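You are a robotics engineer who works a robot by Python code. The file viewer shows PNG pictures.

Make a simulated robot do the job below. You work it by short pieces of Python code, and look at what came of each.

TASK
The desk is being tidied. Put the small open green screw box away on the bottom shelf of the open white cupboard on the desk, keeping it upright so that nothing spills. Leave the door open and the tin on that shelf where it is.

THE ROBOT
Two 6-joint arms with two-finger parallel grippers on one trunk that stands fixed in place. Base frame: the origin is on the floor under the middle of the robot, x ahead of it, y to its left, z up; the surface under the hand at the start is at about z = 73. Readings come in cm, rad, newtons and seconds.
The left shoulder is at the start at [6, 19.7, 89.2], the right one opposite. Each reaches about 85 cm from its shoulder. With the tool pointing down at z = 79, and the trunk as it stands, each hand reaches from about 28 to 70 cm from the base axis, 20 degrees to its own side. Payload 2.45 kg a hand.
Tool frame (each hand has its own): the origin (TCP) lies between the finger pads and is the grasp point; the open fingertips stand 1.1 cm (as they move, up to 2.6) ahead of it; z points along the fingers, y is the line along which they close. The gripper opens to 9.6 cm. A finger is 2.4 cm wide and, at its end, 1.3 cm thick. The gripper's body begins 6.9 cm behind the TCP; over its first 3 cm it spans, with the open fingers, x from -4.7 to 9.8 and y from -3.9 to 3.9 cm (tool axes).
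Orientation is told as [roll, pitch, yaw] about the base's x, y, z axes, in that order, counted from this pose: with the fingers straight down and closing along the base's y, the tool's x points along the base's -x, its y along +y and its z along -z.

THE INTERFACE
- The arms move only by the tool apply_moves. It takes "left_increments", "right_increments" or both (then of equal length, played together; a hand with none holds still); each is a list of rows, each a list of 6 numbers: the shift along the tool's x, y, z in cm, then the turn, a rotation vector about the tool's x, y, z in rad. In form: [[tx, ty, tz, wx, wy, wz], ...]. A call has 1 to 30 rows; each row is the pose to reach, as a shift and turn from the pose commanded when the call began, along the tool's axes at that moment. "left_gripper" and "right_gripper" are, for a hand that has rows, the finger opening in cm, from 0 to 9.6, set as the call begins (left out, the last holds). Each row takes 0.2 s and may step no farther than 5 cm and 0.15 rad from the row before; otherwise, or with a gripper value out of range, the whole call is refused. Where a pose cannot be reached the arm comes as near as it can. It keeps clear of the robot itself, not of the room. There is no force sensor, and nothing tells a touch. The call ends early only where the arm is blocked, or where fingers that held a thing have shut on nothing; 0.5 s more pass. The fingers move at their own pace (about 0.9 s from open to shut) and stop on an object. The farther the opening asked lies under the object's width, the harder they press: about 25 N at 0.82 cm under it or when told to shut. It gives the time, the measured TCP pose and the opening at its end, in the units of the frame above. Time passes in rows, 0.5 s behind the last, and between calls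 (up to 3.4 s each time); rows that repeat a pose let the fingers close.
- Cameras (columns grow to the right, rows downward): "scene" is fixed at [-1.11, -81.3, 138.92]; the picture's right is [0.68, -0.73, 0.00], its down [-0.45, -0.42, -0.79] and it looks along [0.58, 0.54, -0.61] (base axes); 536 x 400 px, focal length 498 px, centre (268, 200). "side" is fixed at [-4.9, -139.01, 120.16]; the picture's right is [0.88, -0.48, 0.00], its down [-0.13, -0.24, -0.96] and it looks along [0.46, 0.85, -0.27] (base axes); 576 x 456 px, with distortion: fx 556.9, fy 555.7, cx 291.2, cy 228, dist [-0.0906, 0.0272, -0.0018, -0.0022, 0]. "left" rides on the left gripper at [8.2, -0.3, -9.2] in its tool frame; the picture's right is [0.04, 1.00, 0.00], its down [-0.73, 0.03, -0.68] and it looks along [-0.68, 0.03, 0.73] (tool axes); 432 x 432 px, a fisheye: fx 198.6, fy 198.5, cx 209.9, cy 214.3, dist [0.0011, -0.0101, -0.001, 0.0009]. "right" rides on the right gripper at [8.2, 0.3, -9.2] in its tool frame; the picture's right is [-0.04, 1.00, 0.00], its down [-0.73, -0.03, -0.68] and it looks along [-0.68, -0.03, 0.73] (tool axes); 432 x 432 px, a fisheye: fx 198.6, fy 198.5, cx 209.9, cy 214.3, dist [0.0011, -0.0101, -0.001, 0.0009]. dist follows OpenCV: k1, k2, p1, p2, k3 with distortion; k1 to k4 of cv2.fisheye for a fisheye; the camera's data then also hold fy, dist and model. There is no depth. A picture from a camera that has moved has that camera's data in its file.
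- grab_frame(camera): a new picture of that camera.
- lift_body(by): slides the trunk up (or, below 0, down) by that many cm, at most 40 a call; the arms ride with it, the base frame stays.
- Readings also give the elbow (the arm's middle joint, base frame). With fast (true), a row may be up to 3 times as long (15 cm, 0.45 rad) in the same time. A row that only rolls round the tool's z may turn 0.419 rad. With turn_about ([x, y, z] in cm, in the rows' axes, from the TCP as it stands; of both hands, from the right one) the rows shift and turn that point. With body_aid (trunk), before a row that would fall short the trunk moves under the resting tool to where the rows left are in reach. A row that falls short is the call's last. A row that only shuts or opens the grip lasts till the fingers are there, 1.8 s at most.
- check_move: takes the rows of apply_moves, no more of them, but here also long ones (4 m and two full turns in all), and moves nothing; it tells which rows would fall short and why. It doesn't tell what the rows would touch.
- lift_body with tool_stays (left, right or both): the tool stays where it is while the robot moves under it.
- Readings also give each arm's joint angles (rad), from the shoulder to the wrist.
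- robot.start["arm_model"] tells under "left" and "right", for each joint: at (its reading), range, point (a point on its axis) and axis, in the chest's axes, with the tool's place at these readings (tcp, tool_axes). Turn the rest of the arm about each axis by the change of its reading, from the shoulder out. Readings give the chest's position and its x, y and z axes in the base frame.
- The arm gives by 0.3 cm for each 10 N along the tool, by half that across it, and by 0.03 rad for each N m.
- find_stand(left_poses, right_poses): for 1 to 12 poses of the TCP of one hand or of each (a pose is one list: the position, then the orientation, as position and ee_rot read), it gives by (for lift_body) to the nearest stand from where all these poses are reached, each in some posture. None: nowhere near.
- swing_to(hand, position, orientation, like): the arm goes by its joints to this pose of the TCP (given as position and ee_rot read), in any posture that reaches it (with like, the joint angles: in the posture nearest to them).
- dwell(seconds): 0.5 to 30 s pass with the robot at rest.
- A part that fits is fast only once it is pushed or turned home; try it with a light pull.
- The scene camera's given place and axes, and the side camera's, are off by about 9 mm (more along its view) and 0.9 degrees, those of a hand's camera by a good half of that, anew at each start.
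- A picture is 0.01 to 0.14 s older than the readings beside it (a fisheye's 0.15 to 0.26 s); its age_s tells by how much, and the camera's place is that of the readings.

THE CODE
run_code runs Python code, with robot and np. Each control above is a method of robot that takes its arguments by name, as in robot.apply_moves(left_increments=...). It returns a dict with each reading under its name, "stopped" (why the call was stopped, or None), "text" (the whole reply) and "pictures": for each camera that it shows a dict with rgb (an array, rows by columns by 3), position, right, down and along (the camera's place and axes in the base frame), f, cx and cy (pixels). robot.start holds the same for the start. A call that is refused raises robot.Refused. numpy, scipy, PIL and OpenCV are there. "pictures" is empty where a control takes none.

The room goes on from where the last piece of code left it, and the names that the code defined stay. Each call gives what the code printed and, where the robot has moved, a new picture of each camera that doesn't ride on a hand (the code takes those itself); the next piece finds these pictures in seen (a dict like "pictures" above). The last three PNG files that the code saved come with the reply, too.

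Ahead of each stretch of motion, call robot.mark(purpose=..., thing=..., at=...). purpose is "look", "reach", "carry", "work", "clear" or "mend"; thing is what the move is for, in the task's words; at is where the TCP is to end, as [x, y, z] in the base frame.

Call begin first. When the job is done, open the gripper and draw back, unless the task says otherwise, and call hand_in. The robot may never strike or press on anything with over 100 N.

Request:
begin()

```text
The code runs in /workdir/runs/start0.
t: 0.0
left_position: [43.59, -4.53, 95.09]
left_ee_rot: [0.0, -0.001, 0.0]
left_finger_gap: 9.63
left_joint angles: [-0.712, 0.602, 0.0, 1.349, -0.265, 1.429, 0.782]
left_elbow: [22.85, 15.17, 118.21]
right_position: [38.18, -50.07, 102.62]
right_ee_rot: [-0.001, 0.001, -0.001]
right_finger_gap: 9.6
right_joint angles: [0.468, 0.188, 0.0, 1.084, -0.314, 1.7, -0.534]
right_elbow: [14.72, -34.92, 118.0]
trunk travel left (down, up): [-36.7, 22.3]
chest position: [0.14, -0.06, 89.02]
chest axes: [[1.0, -0.0002, -0.0005], [0.0002, 1.0, 0.0], [0.0005, 0.0, 1.0]]
at 0 s; pictures: scene, side
```

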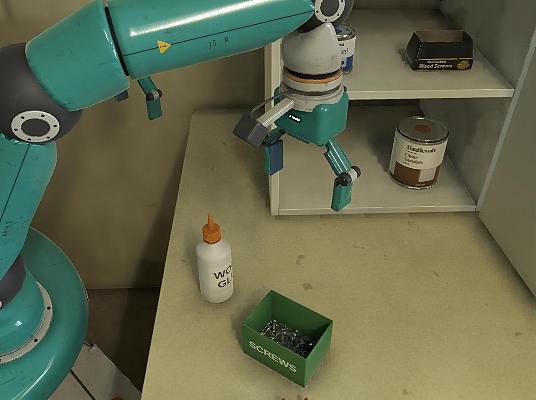

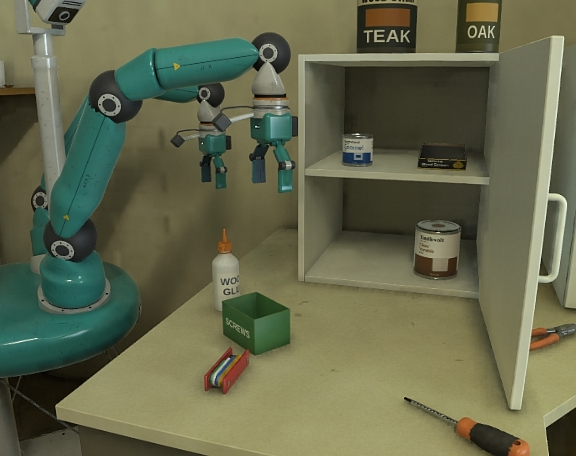

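```python
from PIL import Image
import cv2, json
print(robot.start.keys())
print(robot.start['arm_model'])
P={}
for c in ['scene','side','left','right']:
    r=robot.grab_frame(camera=c)
    P[c]=r['pictures'][c]
    print(c,{k:v for k,v in P[c].items() if k!='rgb'})
def save(img,name,s=2,box=None):
    im=Image.fromarray(np.asarray(img).astype(np.uint8))
    if box: im=im.crop(box)
    im=im.resize((int(im.width*s),int(im.height*s)),Image.LANCZOS); im.save(name)
save(P['scene']['rgb'],'scene.png',2.5)
save(P['side']['rgb'],'side.png',2.5)
save(np.hstack([P['left']['rgb'],P['right']['rgb']]),'hands.png',2)
```

```text
dict_keys(['stopped', 'text', 't', 'left_position', 'left_ee_rot', 'left_finger_gap', 'left_joint angles', 'left_elbow', 'right_position', 'right_ee_rot', 'right_finger_gap', 'right_joint angles', 'right_elbow', 'trunk travel left (down, up)', 'chest position', 'chest axes', 'pictures', 'arm_model'])
{'left': {'at': [-0.71244, 0.60161, 0.0, 1.34949, -0.26512, 1.42995, 0.78138], 'range': [[-2.25147, 2.25147], [-1.46608, 2.05949], [0.0, 0.0], [0.03491, 2.56563], [-2.86234, 2.86234], [-2.00713, 2.00713], [-3.00197, 3.00197]], 'point': [[5.96, 14.3, -14.7], [5.96, 19.72, 0.15], [10.25, 19.07, 9.21], [22.49, 15.07, 29.11], [29.9, 9.03, 31.22], [43.53, -4.5, 28.5], [43.53, -4.5, 21.5]], 'axis': [[-0.0005, 0.3429, 0.9394], [0.6538, 0.7109, -0.2592], [0.0, 0.0, 0.0], [0.6538, 0.7109, -0.2592], [-0.7028, 0.6975, 0.1401], [0.7045, 0.7098, 0.0002], [-0.0004, 0.0001, 1.0]], 'slides': [False, False, False, False, False, False, False], 'tcp': [43.54, -4.5, 6.34], 'tool_axes': [[-1.0, 0.0003, -0.0004], [0.0003, 1.0, -0.0001], [0.0004, -0.0001, -1.0]]}, 'right': {'at': [0.4674, 0.18867, 0.0, 1.08333, -0.31364, 1.70013, -0.53459], 'range': [[-2.25147, 2.25147], [-1.46608,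 2.05949], [0.0, 0.0], [0.03491, 2.56563], [-2.86234, 2.86234], [-2.00713, 2.00713], [-3.00197, 3.00197]], 'point': [[5.96, -14.29, -14.7], [5.96, -19.72, 0.15], [7.63, -23.9, 9.13], [14.66, -34.9, 28.92], [21.51, -40.23, 33.44], [38.06, -50.03, 35.95], [38.06, -50.03, 28.95]], 'axis': [[0.0005, 0.3429, -0.9394], [0.4504, 0.8387, 0.3063], [0.0, 0.0, 0.0], [0.4504, 0.8387, 0.3063], [0.8532, -0.5054, 0.1294], [0.5096, 0.8604, 0.0004], [0.0006, 0.0001, -1.0]], 'slides': [False, False, False, False, False, False, False], 'tcp': [38.07, -50.03, 13.79], 'tool_axes': [[-1.0, 0.0002, -0.0006], [0.0002, 1.0, 0.0001], [0.0006, 0.0001, -1.0]]}}
scene {'position': array([ -1.11, -81.3 , 138.92]), 'right': array([ 0.6815, -0.7318,  0.    ]), 'down': array([-0.4491, -0.4182, -0.7896]), 'along': array([ 0.5778,  0.5381, -0.6137]), 'f': 497.8, 'cx': 268.0, 'cy': 200.0, 'age_s': 0.083}
side {'position': array([  -4.9 , -139.01,  120.16]), 'right': array([ 0.8791, -0.4766,  0.    ]), 'down': array([-0.1281, -0.2362, -0.9632]), 'along': array([ 0.459 ,  0.8468, -0.2687]), 'f': 556.9, 'cx': 291.2, 'cy': 228.0, 'fy': 555.7, 'dist': array([-0.0906,  0.0272, -0.0018, -0.0022,  0.    ]), 'model': 'radial', 'age_s': 0.05}
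left {'position': array([ 35.51,  -4.85, 104.41]), 'right': array([-3.990e-02,  9.992e-01, -6.000e-04]), 'down': array([0.734 , 0.0296, 0.6784]), 'along': array([ 0.678 ,  0.0266, -0.7347]), 'f': 198.6, 'cx': 209.9, 'cy': 214.3, 'fy': 198.5, 'dist': array([ 0.0011, -0.0101, -0.001 ,  0.0009]), 'model': 'fisheye', 'age_s': 0.203}
right {'position': array([ 30.  , -49.67, 111.86]), 'right': array([ 0.0414,  0.9992, -0.0016]), 'down': array([ 0.7336, -0.0293,  0.679 ]), 'along': array([ 0.6783, -0.0293, -0.7342]), 'f': 198.6, 'cx': 209.9, 'cy': 214.3, 'fy': 198.5, 'dist': array([ 0.0011, -0.0101, -0.001 ,  0.0009]), 'model': 'fisheye', 'age_s': 0.228}
at 0 s; pictures: scene.png, side.png, hands.png
```

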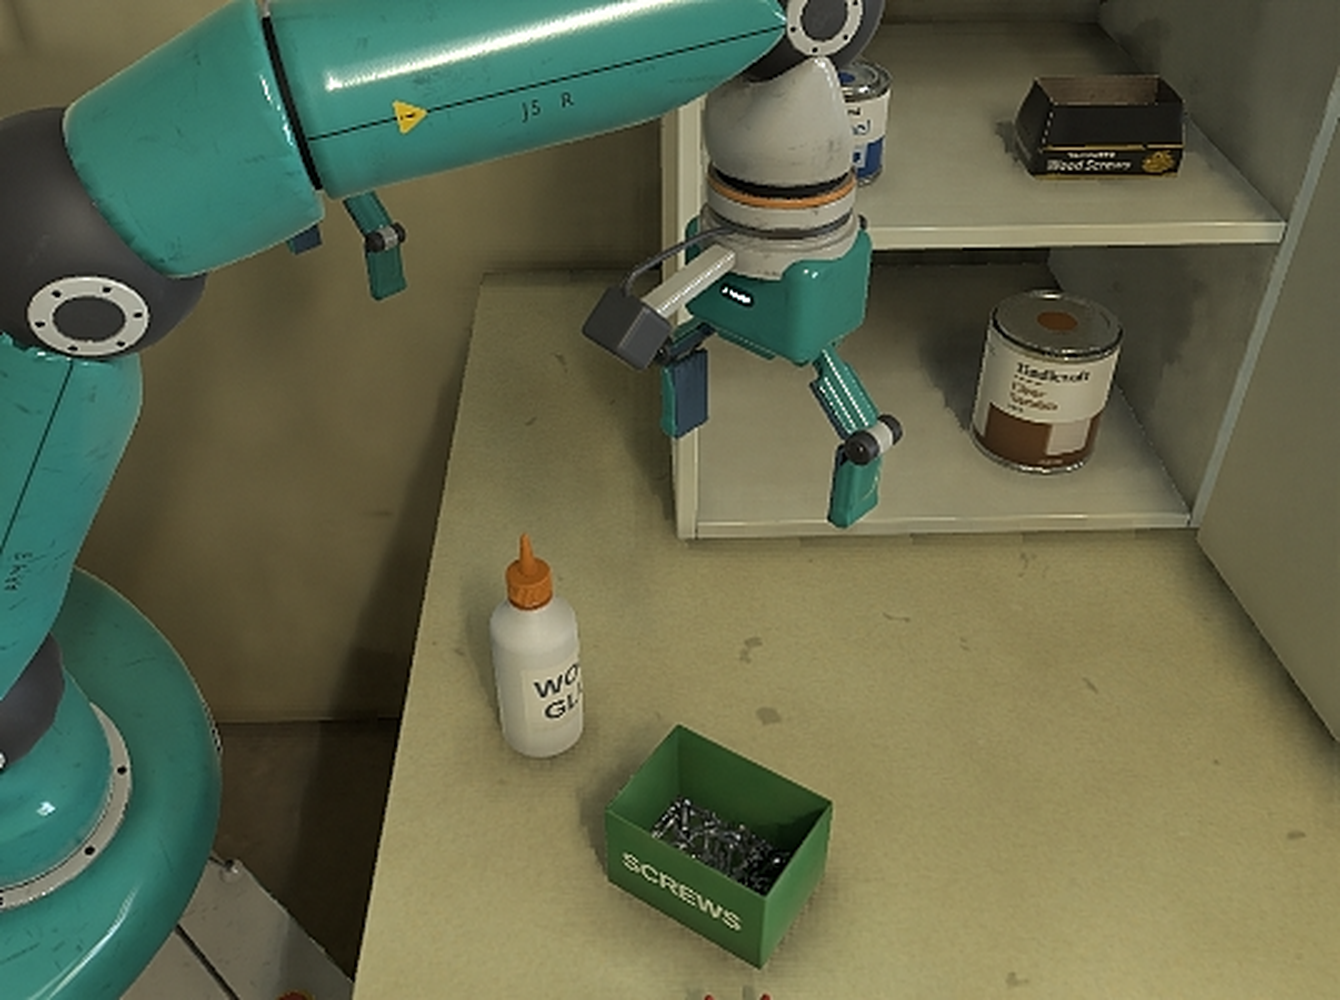

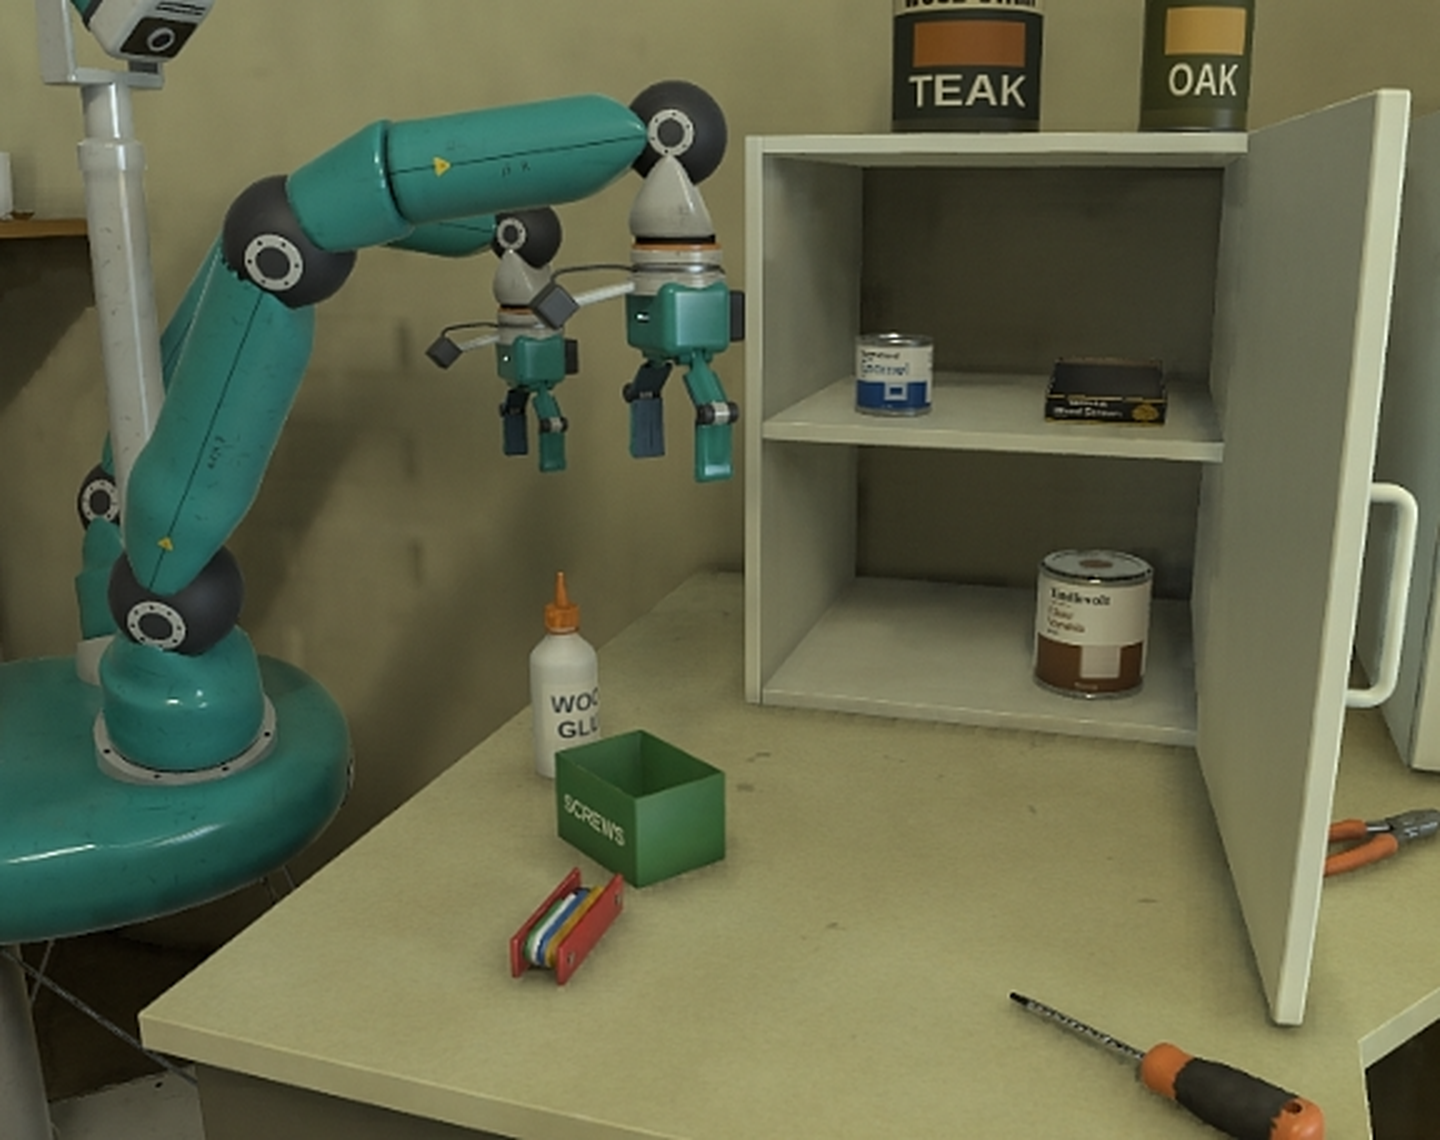

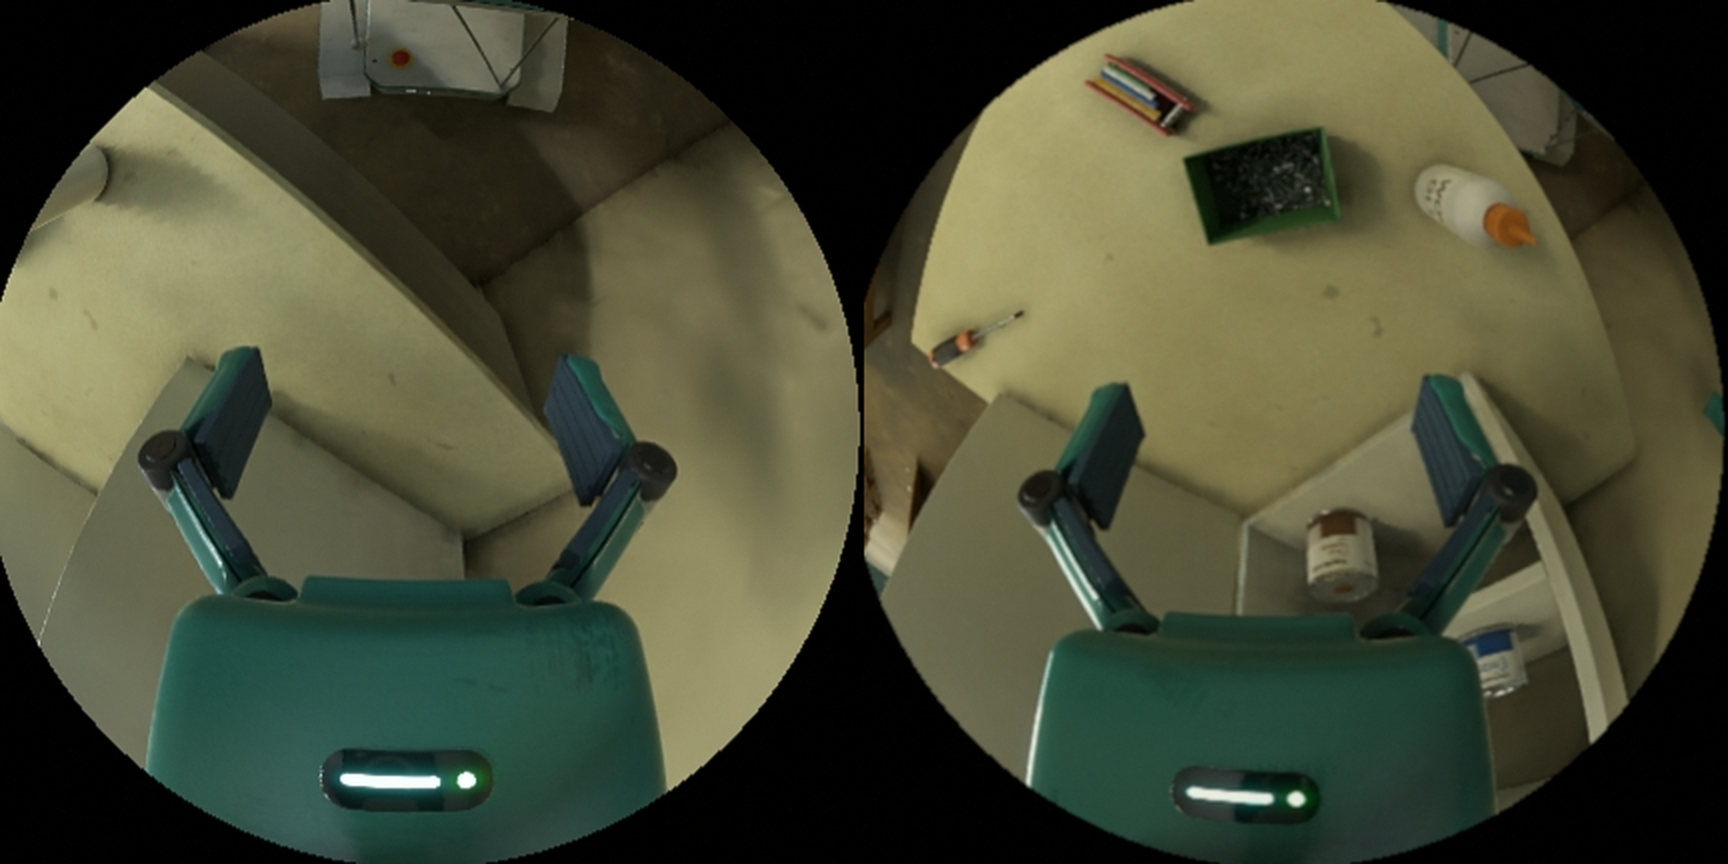

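```python
from PIL import ImageDraw
def ray(p,u,v):
    K=np.array([[p['f'],0,p['cx']],[0,p.get('fy',p['f']),p['cy']],[0,0,1]],float)
    pt=np.array([[[u,v]]],float)
    m=p.get('model')
    if m=='fisheye':
        xd=(u-p['cx'])/p['f']; yd=(v-p['cy'])/p['fy']; td=np.hypot(xd,yd); k=p['dist']; t=td
        for i in range(30):
            t=t-(t*(1+k[0]*t**2+k[1]*t**4+k[2]*t**6+k[3]*t**8)-td)/(1+3*k[0]*t**2+5*k[1]*t**4+7*k[2]*t**6+9*k[3]*t**8)
        c=np.array([np.sin(t)*xd/td,np.sin(t)*yd/td,np.cos(t)])
    elif m=='radial':
        x,y=cv2.undistortPoints(pt,K,np.array(p['dist'],float))[0,0]; c=np.array([x,y,1])
    else: c=np.array([(u-p['cx'])/p['f'],(v-p['cy'])/p['f'],1])
    d=c[0]*np.array(p['right'])+c[1]*np.array(p['down'])+c[2]*np.array(p['along'])
    return np.array(p['position'],float),d/np.linalg.norm(d)
def proj(p,X):
    X=np.atleast_2d(np.array(X,float))-np.array(p['position'])
    x=X@np.array(p['right']);y=X@np.array(p['down']);z=X@np.array(p['along'])
    m=p.get('model')
    if m=='fisheye':
        r=np.hypot(x,y);t=np.arctan2(r,z);k=p['dist'];td=t*(1+k[0]*t**2+k[1]*t**4+k[2]*t**6+k[3]*t**8)
        a=td*x/r;b=td*y/r
    elif m=='radial':
        a0=x/z;b0=y/z;r2=a0*a0+b0*b0;k=p['dist'];g=1+k[0]*r2+k[1]*r2*r2+k[4]*r2**3
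        a=a0*g+2*k[2]*a0*b0+k[3]*(r2+2*a0*a0); b=b0*g+k[2]*(r2+2*b0*b0)+2*k[3]*a0*b0
    else: a=x/z;b=y/z
    return np.stack([p['cx']+p['f']*a,p['cy']+p.get('fy',p['f'])*b],1)
def onz(p,u,v,z):
    o,d=ray(p,u,v); return o+d*(z-o[2])/d[2]
def tri(obs):
    A=np.zeros((3,3));b=np.zeros(3);R=[]
    for p,u,v in obs:
        o,d=ray(p,u,v);M=np.eye(3)-np.outer(d,d);A+=M;b+=M@o;R.append((o,M))
    X=np.linalg.solve(A,b)
    return X,[round(float(np.linalg.norm(M@(X-o))),2) for o,M in R]
def zoom(p,box,s,name,pts=None,gain=1.0,step=10,lines=None):
    a=np.clip(np.asarray(p['rgb']).astype(float)*gain,0,255).astype(np.uint8)
    im=Image.fromarray(a).crop(box).resize(((box[2]-box[0])*s,(box[3]-box[1])*s),Image.BICUBIC)
    d=ImageDraw.Draw(im)
    f=lambda u,v:((u-box[0]+.5)*s,(v-box[1]+.5)*s)
    for u in range((box[0]//step+1)*step,box[2],step):
        x,_=f(u,0); d.line([x,0,x,8],fill=(255,255,0)); d.text((x+2,8),str(u),fill=(255,255,0))
    for v in range((box[1]//step+1)*step,box[3],step):
        _,y=f(0,v); d.line([0,y,8,y],fill=(255,255,0)); d.text((10,y-5),str(v),fill=(255,255,0))
    if pts is not None:
        for u,v in pts:
            x,y=f(u,v); d.ellipse([x-3,y-3,x+3,y+3],outline=(255,0,0))
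    if lines is not None:
        for L in lines:
            d.line([f(u,v) for u,v in L],fill=(255,0,0),width=1)
    im.save(name)
zoom(P['scene'],(230,280,350,400),8,'a.png',gain=1.3)
zoom(P['side'],(190,280,310,400),8,'b.png',gain=1.3)
zoom(P['right'],(140,40,260,140),8,'c.png',gain=1.5)
```

```text
at 0 s; pictures: a.png, b.png, c.png
```

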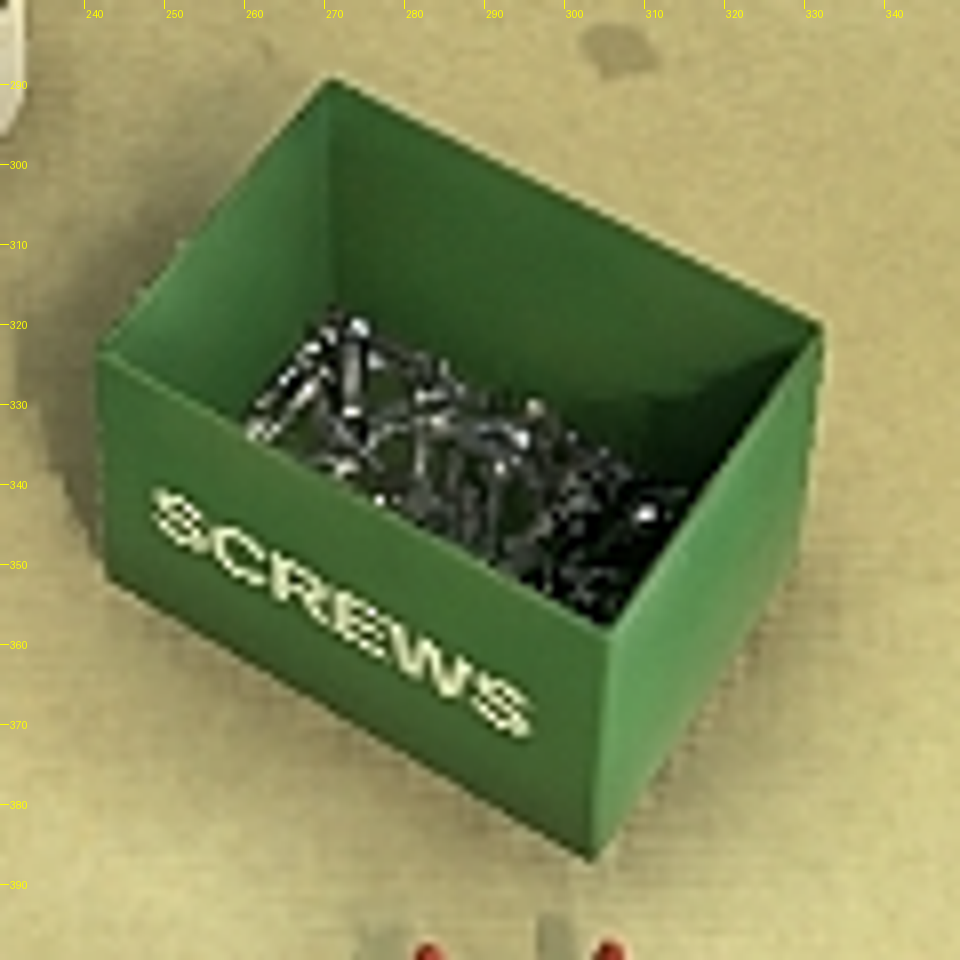

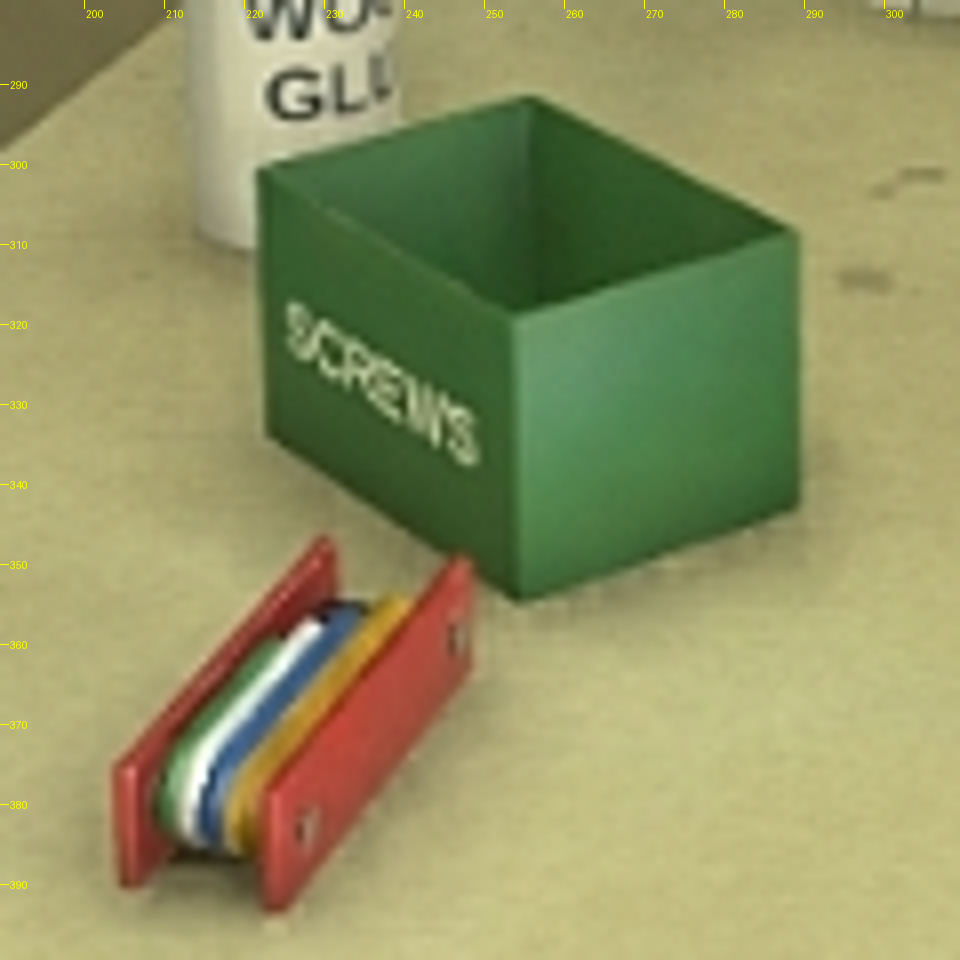

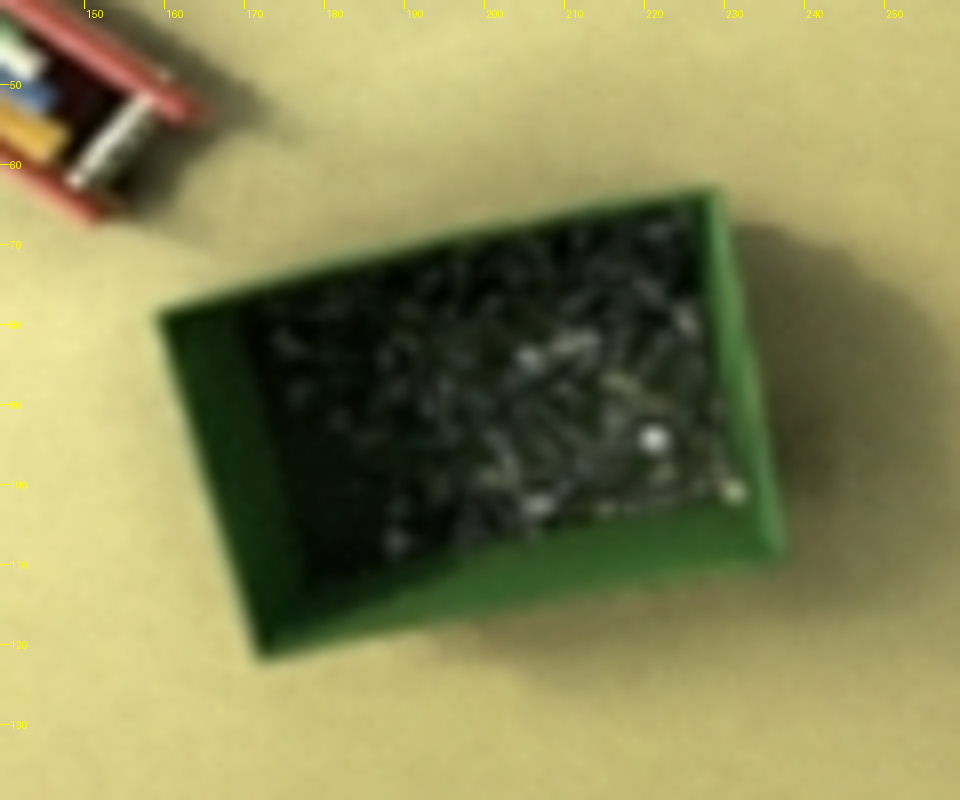

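```python
def Z(box,s): return lambda x,y:(box[0]+x/s-.5,box[1]+y/s-.5)
za=Z((230,280),8);zb=Z((190,280),8);zc=Z((140,40),8)
S,D,Rr,L=P['scene'],P['side'],P['right'],P['left']
obs={
'A':[('scene',*za(97,349)),('side',*zb(257,169)),('right',*zc(720,186))],
'B':[('scene',*za(331,75)),('side',*zb(531,94)),('right',*zc(786,560))],
'C':[('scene',*za(825,324)),('side',*zb(800,233)),('right',*zc(258,663))],
'D':[('scene',*za(610,634)),('side',*zb(515,320)),('right',*zc(155,313))],
'Ab':[('scene',*za(106,577)),('side',*zb(266,435))],
'Db':[('scene',*za(594,864)),('side',*zb(521,604))],
'Cb':[('side',*zb(800,504)),('scene',*za(800,548))],
}
for k,o in obs.items():
    X,e=tri([(P[c],u,v) for c,u,v in o]);print(k,X.round(2),e,[onz(P[c],u,v,73 if k.endswith('b') else 79.8).round(1) for c,u,v in o])
zoom(P['scene'],(255,0,536,240),5,'a.png',gain=1.3,step=20)
zoom(P['side'],(285,30,576,320),4,'b.png',gain=1.3,step=20)
zoom(P['right'],(160,160,400,400),5,'c.png',gain=1.5,step=20)
```

```text
A [ 29.99 -46.73  79.05] [0.72, 0.48, 0.58] [array([ 30.4, -46.7,  79.8]), array([ 29. , -49.6,  79.8]), array([ 29.4, -46.8,  79.8])]
B [ 37.88 -45.37  78.92] [0.79, 0.42, 0.52] [array([ 38.2, -45.3,  79.8]), array([ 36.5, -48.4,  79.8]), array([ 37.2, -45.6,  79.8])]
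C [ 39.53 -56.36  79.12] [0.78, 0.43, 0.48] [array([ 39.9, -56.1,  79.8]), array([ 38.3, -58.7,  79.8]), array([ 38.9, -56.3,  79.8])]
D [ 31.72 -57.63  79.19] [0.7, 0.44, 0.51] [array([ 32.1, -57.4,  79.8]), array([ 30.8, -59.8,  79.8]), array([ 31.2, -57.5,  79.8])]
Ab [ 30.77 -45.77  71.14] [0.34, 0.34] [array([ 30.3, -46.7,  73. ]), array([ 29. , -49.5,  73. ])]
Db [ 32.41 -57.    71.46] [0.33, 0.33] [array([ 32. , -57.6,  73. ]), array([ 30.9, -59.7,  73. ])]
Cb [ 40.4  -55.58  71.45] [0.45, 0.45] [array([ 38.4, -58.5,  73. ]), array([ 39.9, -56.2,  73. ])]
at 0 s; pictures: a.png, b.png, c.png
```

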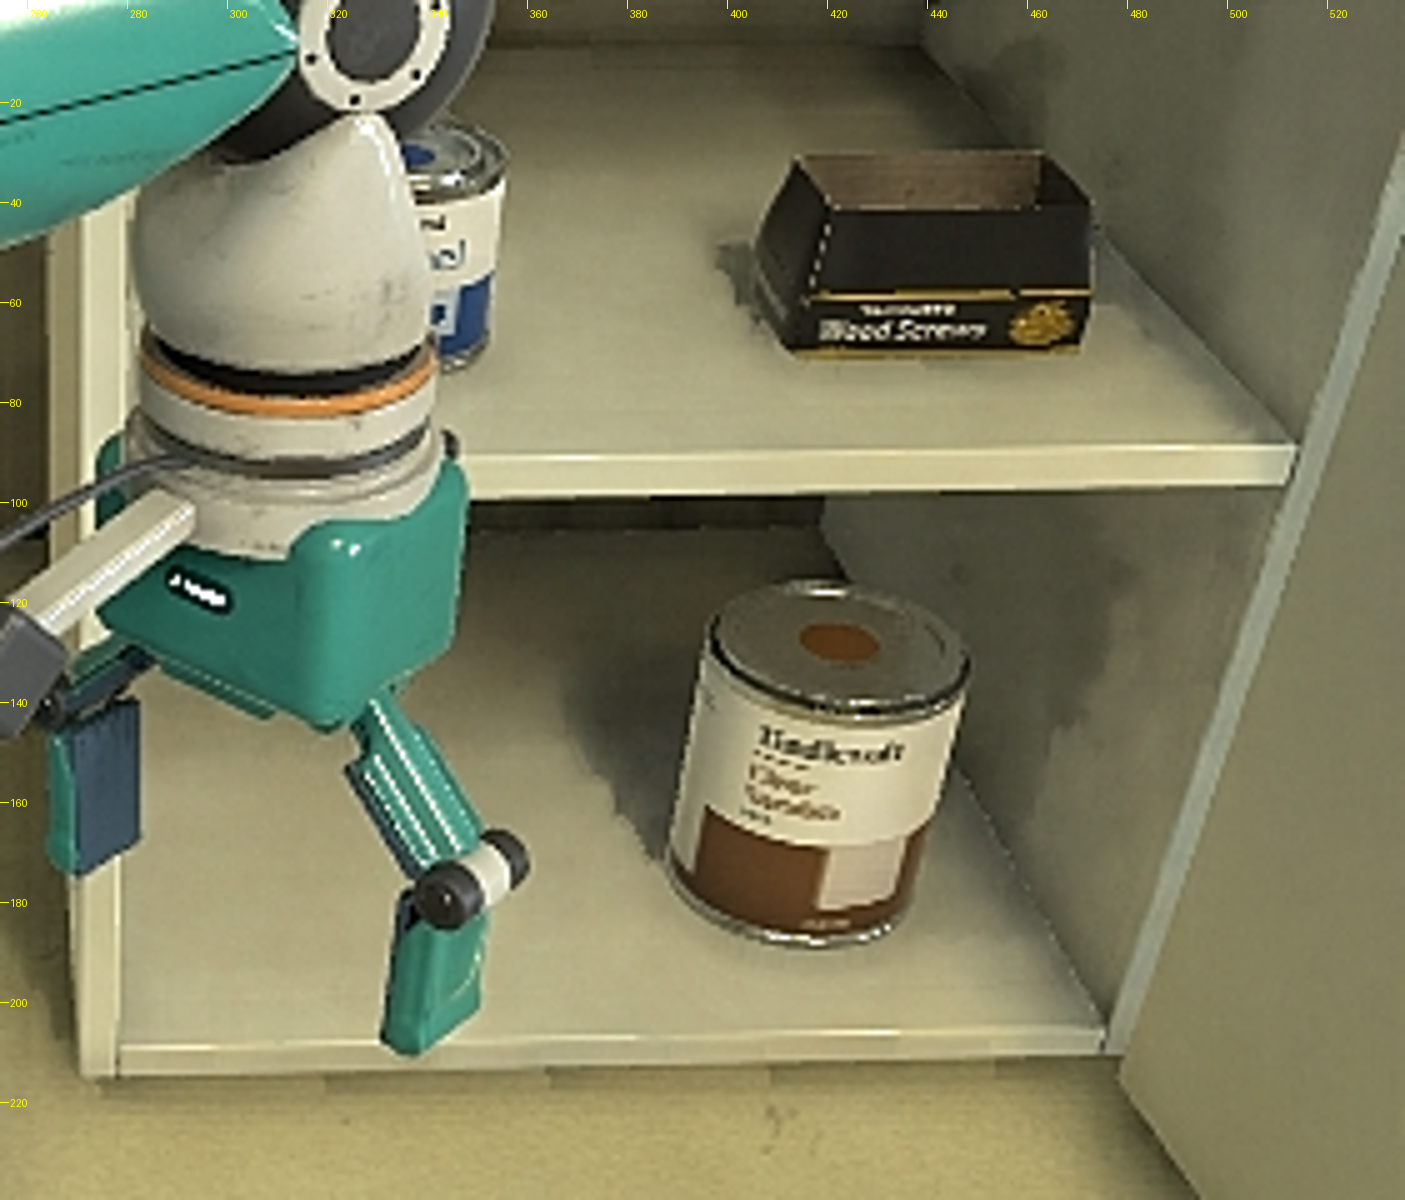

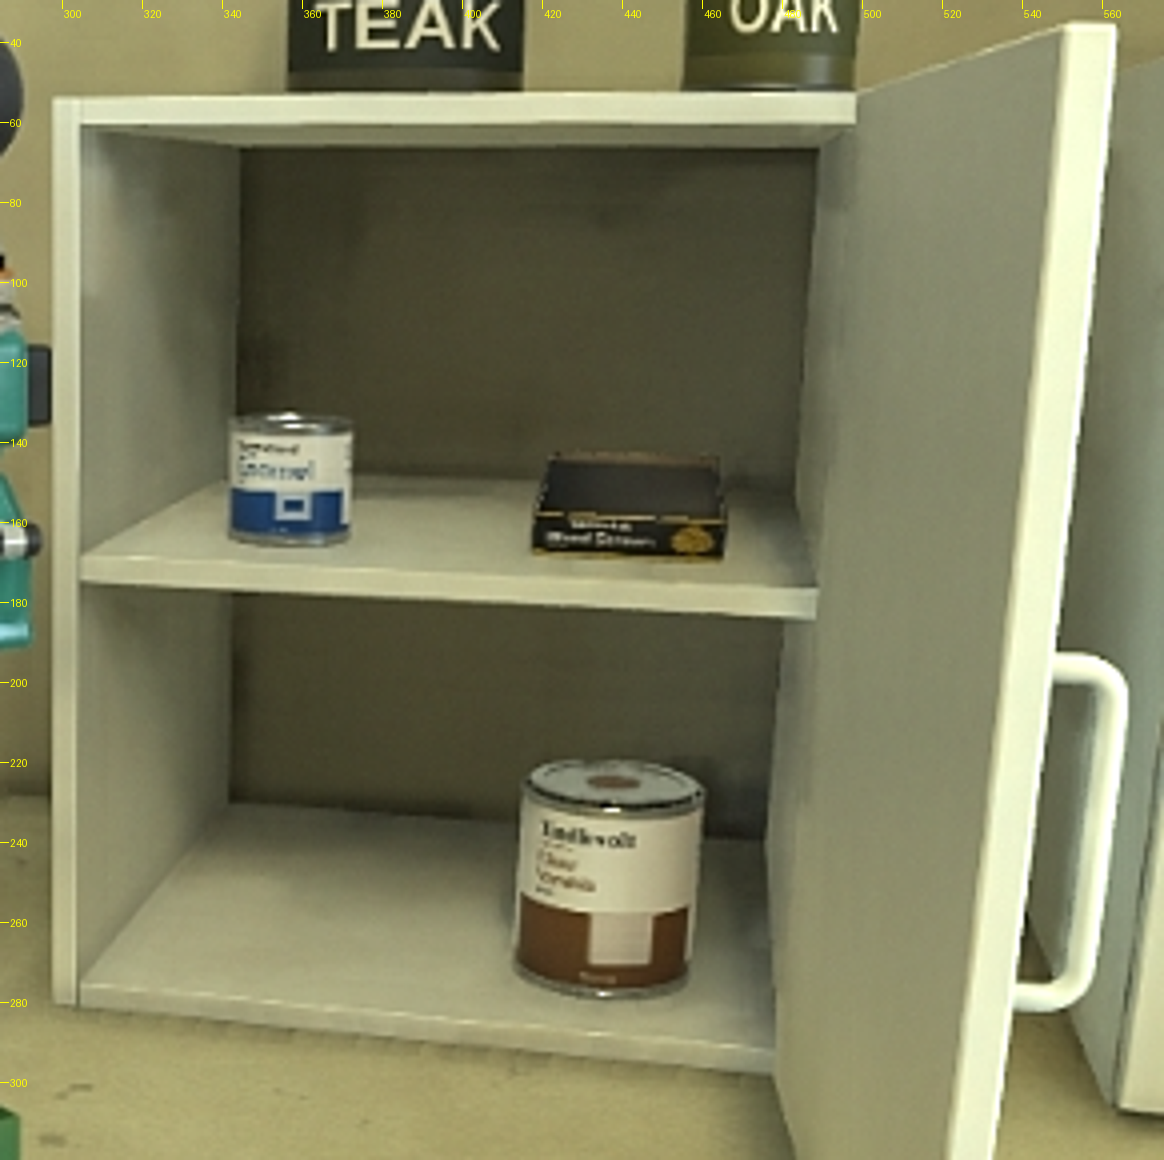

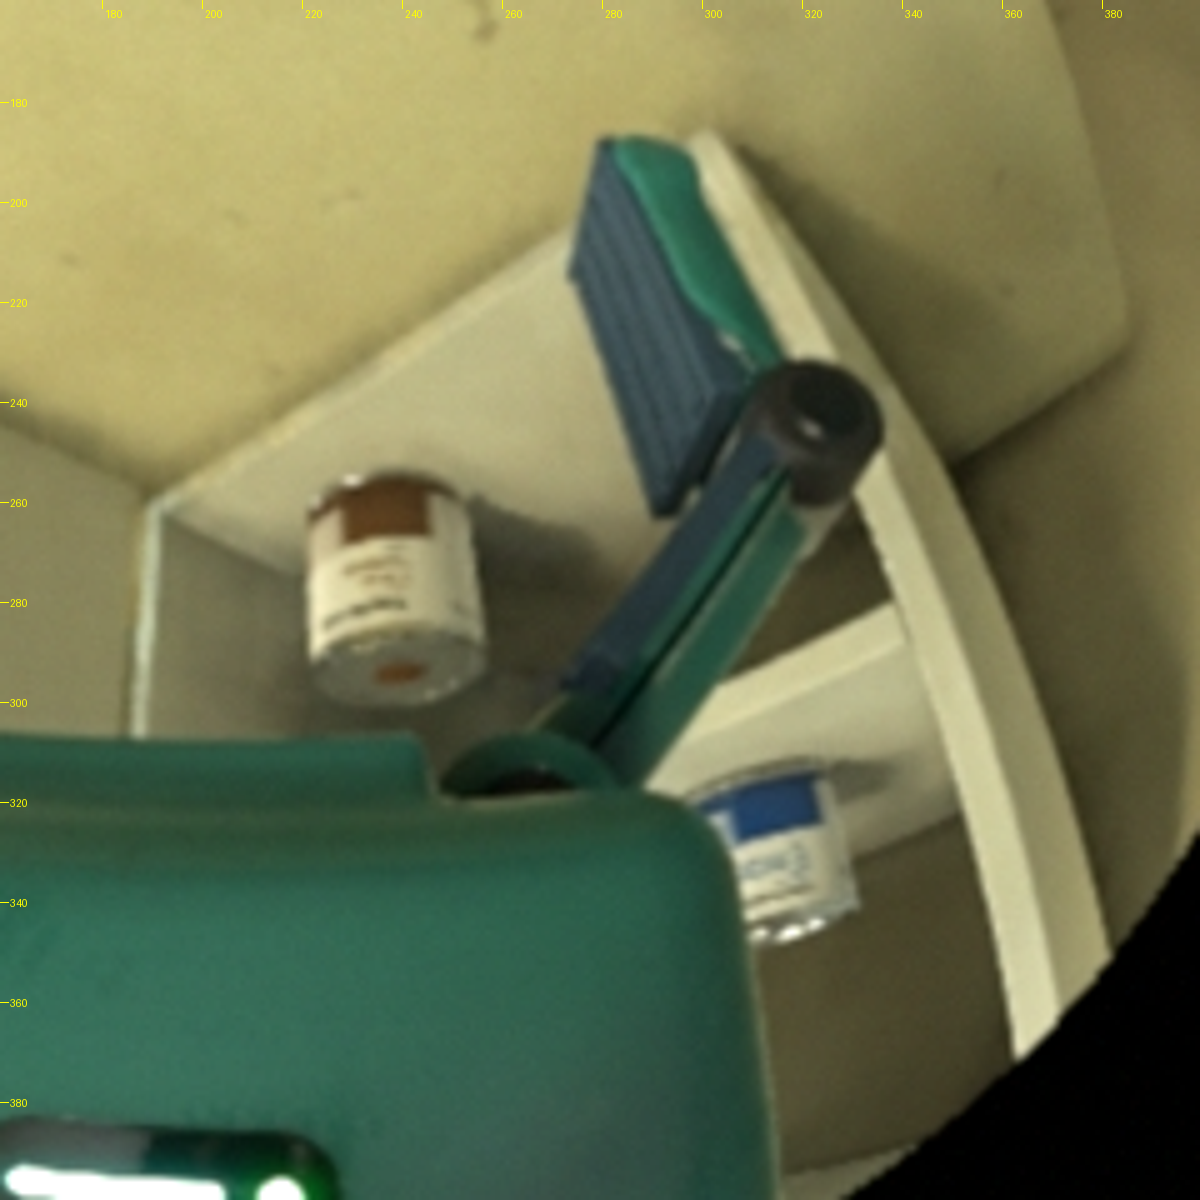

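```python
zoom(P['scene'],(100,60,380,230),5,'a.png',gain=1.4,step=20)
zoom(P['side'],(160,20,310,205),7,'b.png',gain=1.4,step=10)
zoom(P['left'],(0,30,350,310),4,'c.png',gain=1.5,step=20)
```

```text
at 0 s; pictures: a.png, b.png, c.png
```

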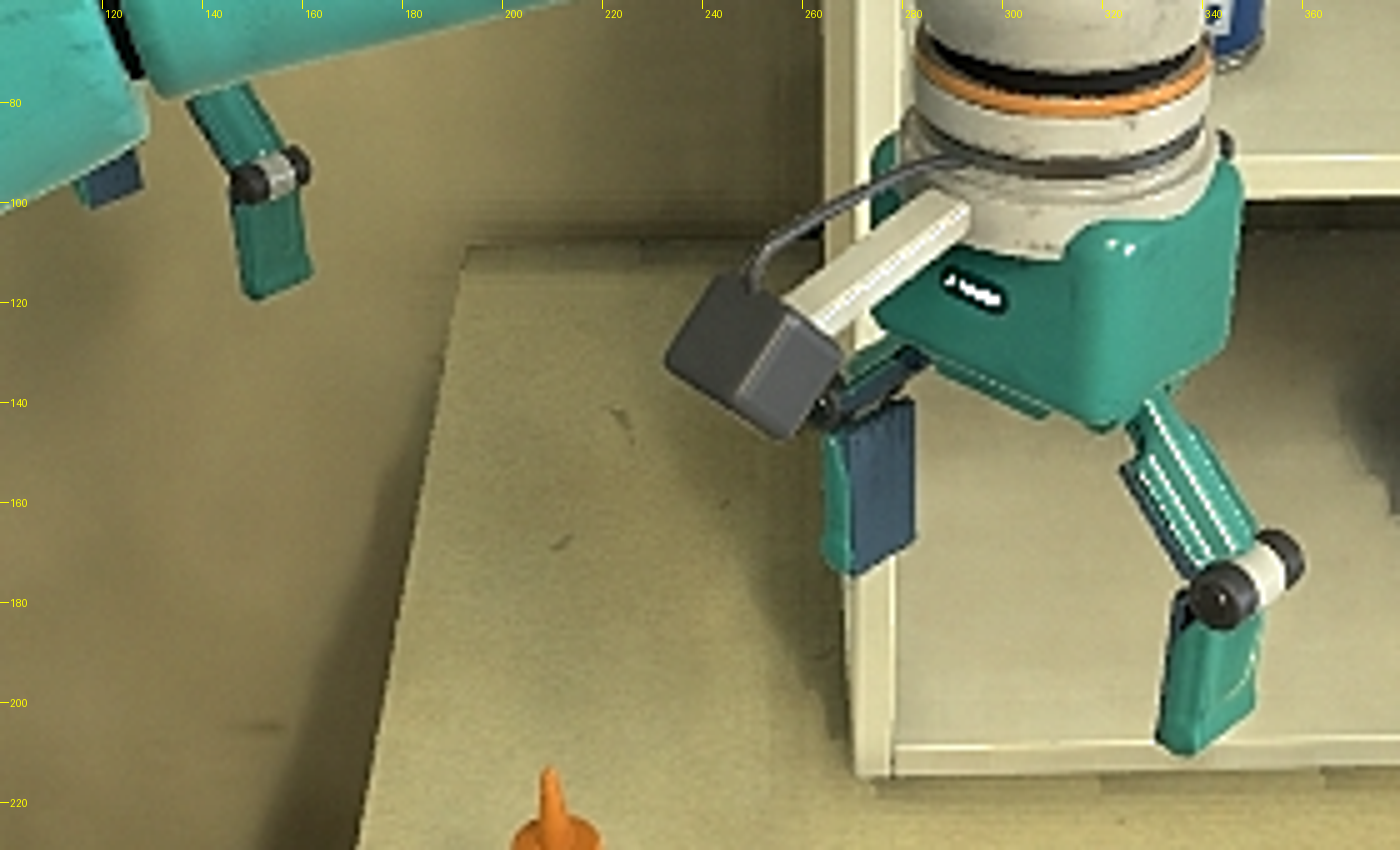

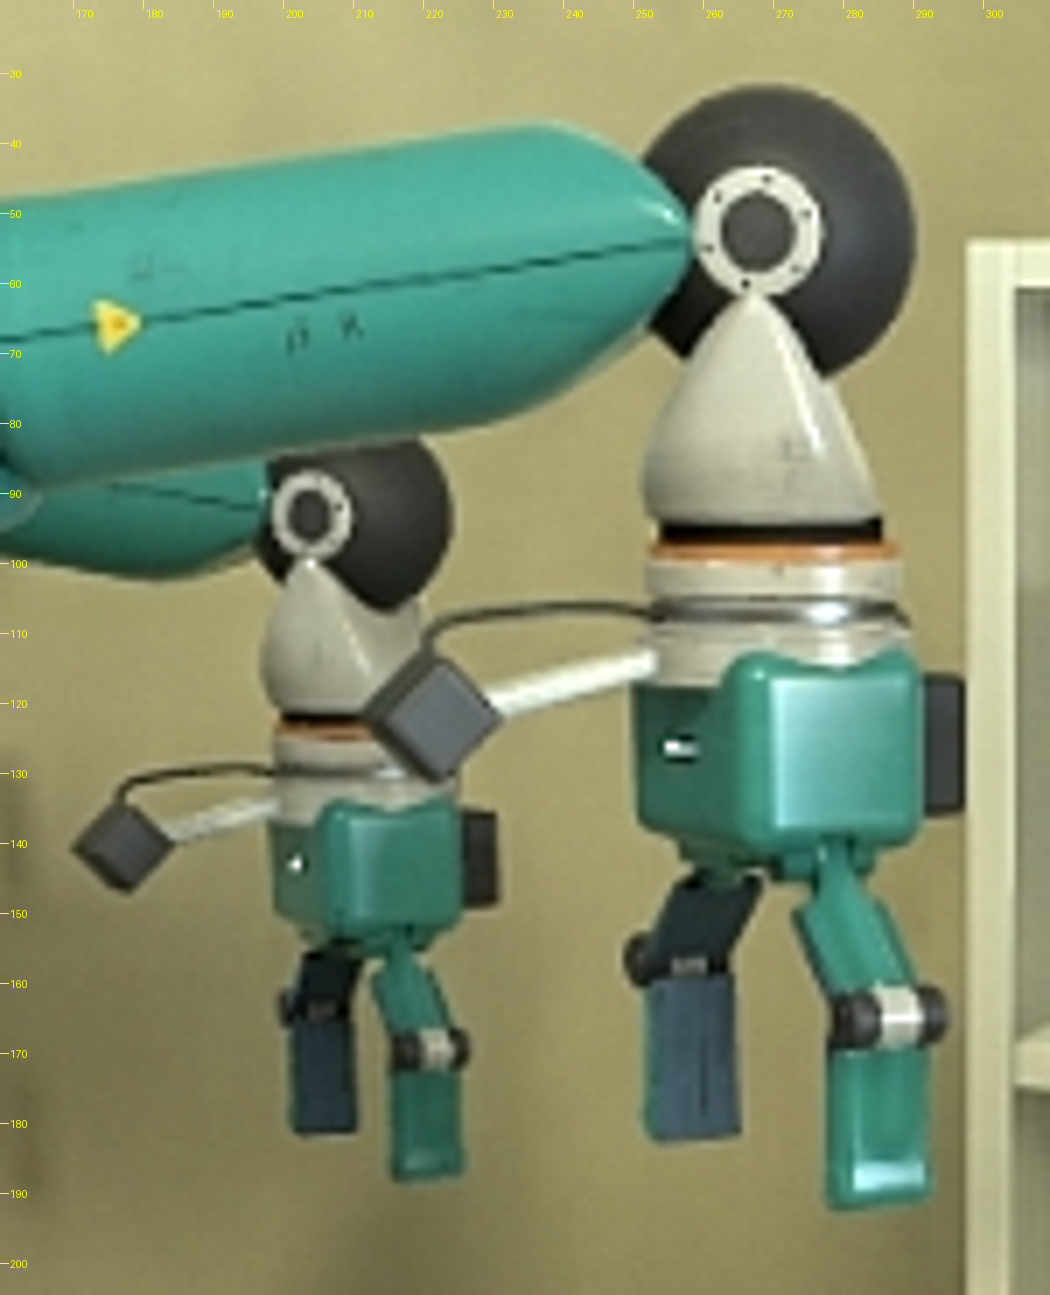

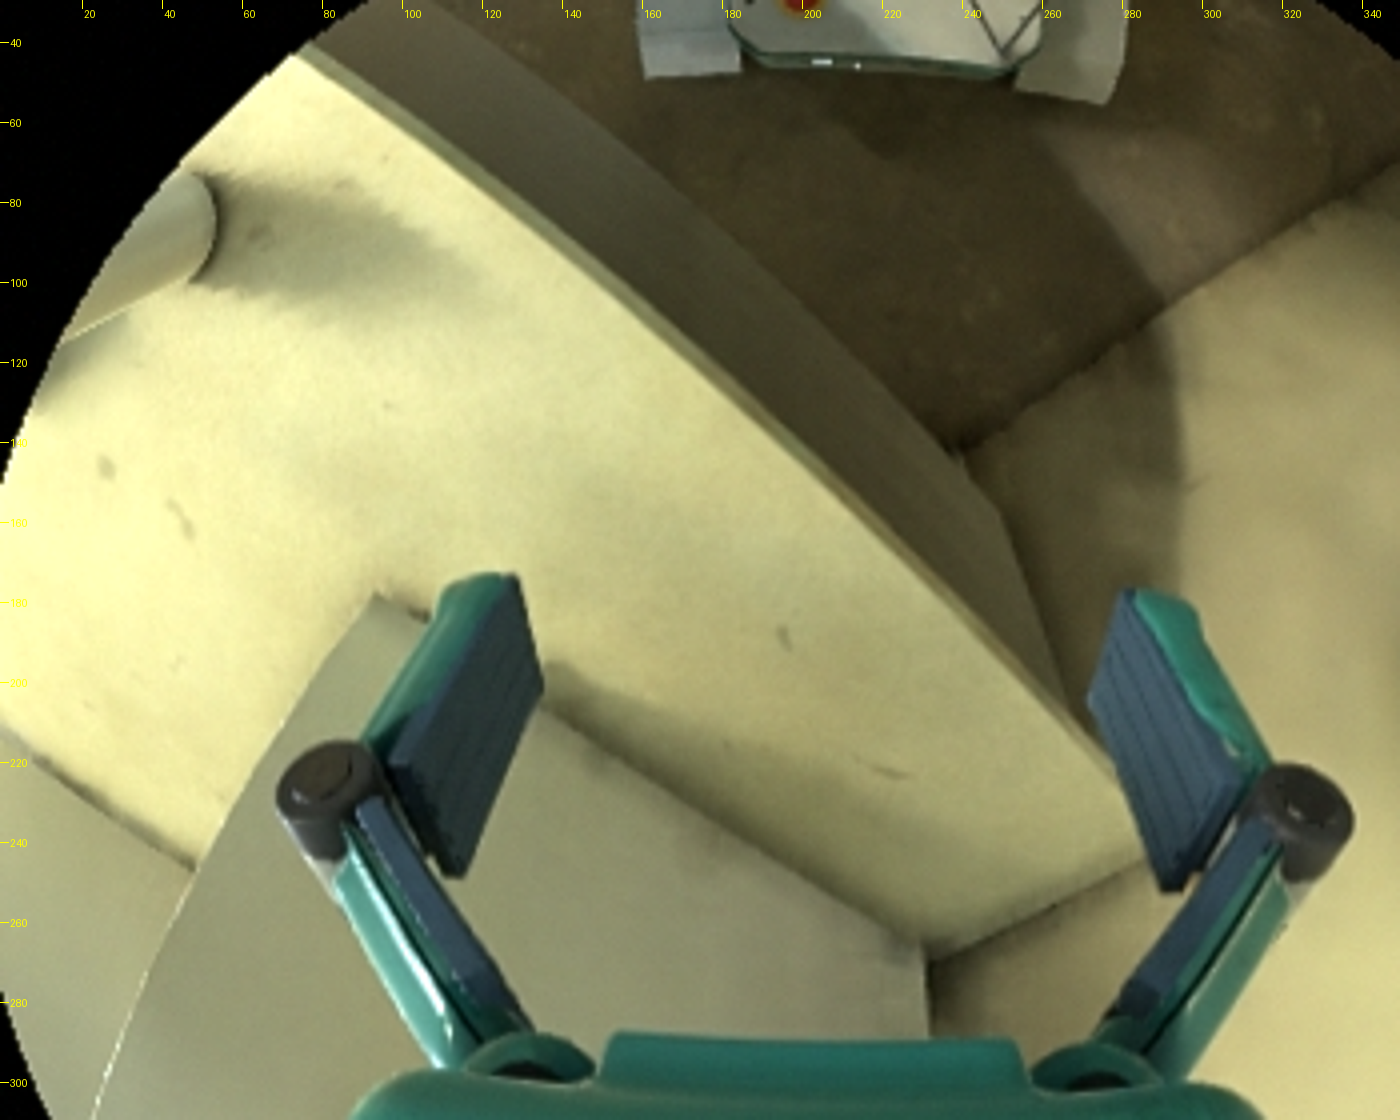

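```python
zoom(P['scene'],(170,190,400,320),6,'d.png',gain=1.2,step=20)
zoom(P['side'],(190,215,576,456),4,'e.png',gain=1.2,step=20)
zoom(P['right'],(0,0,400,290),4,'f.png',gain=1.3,step=20)
```

```text
at 0 s; pictures: d.png, e.png, f.png
```

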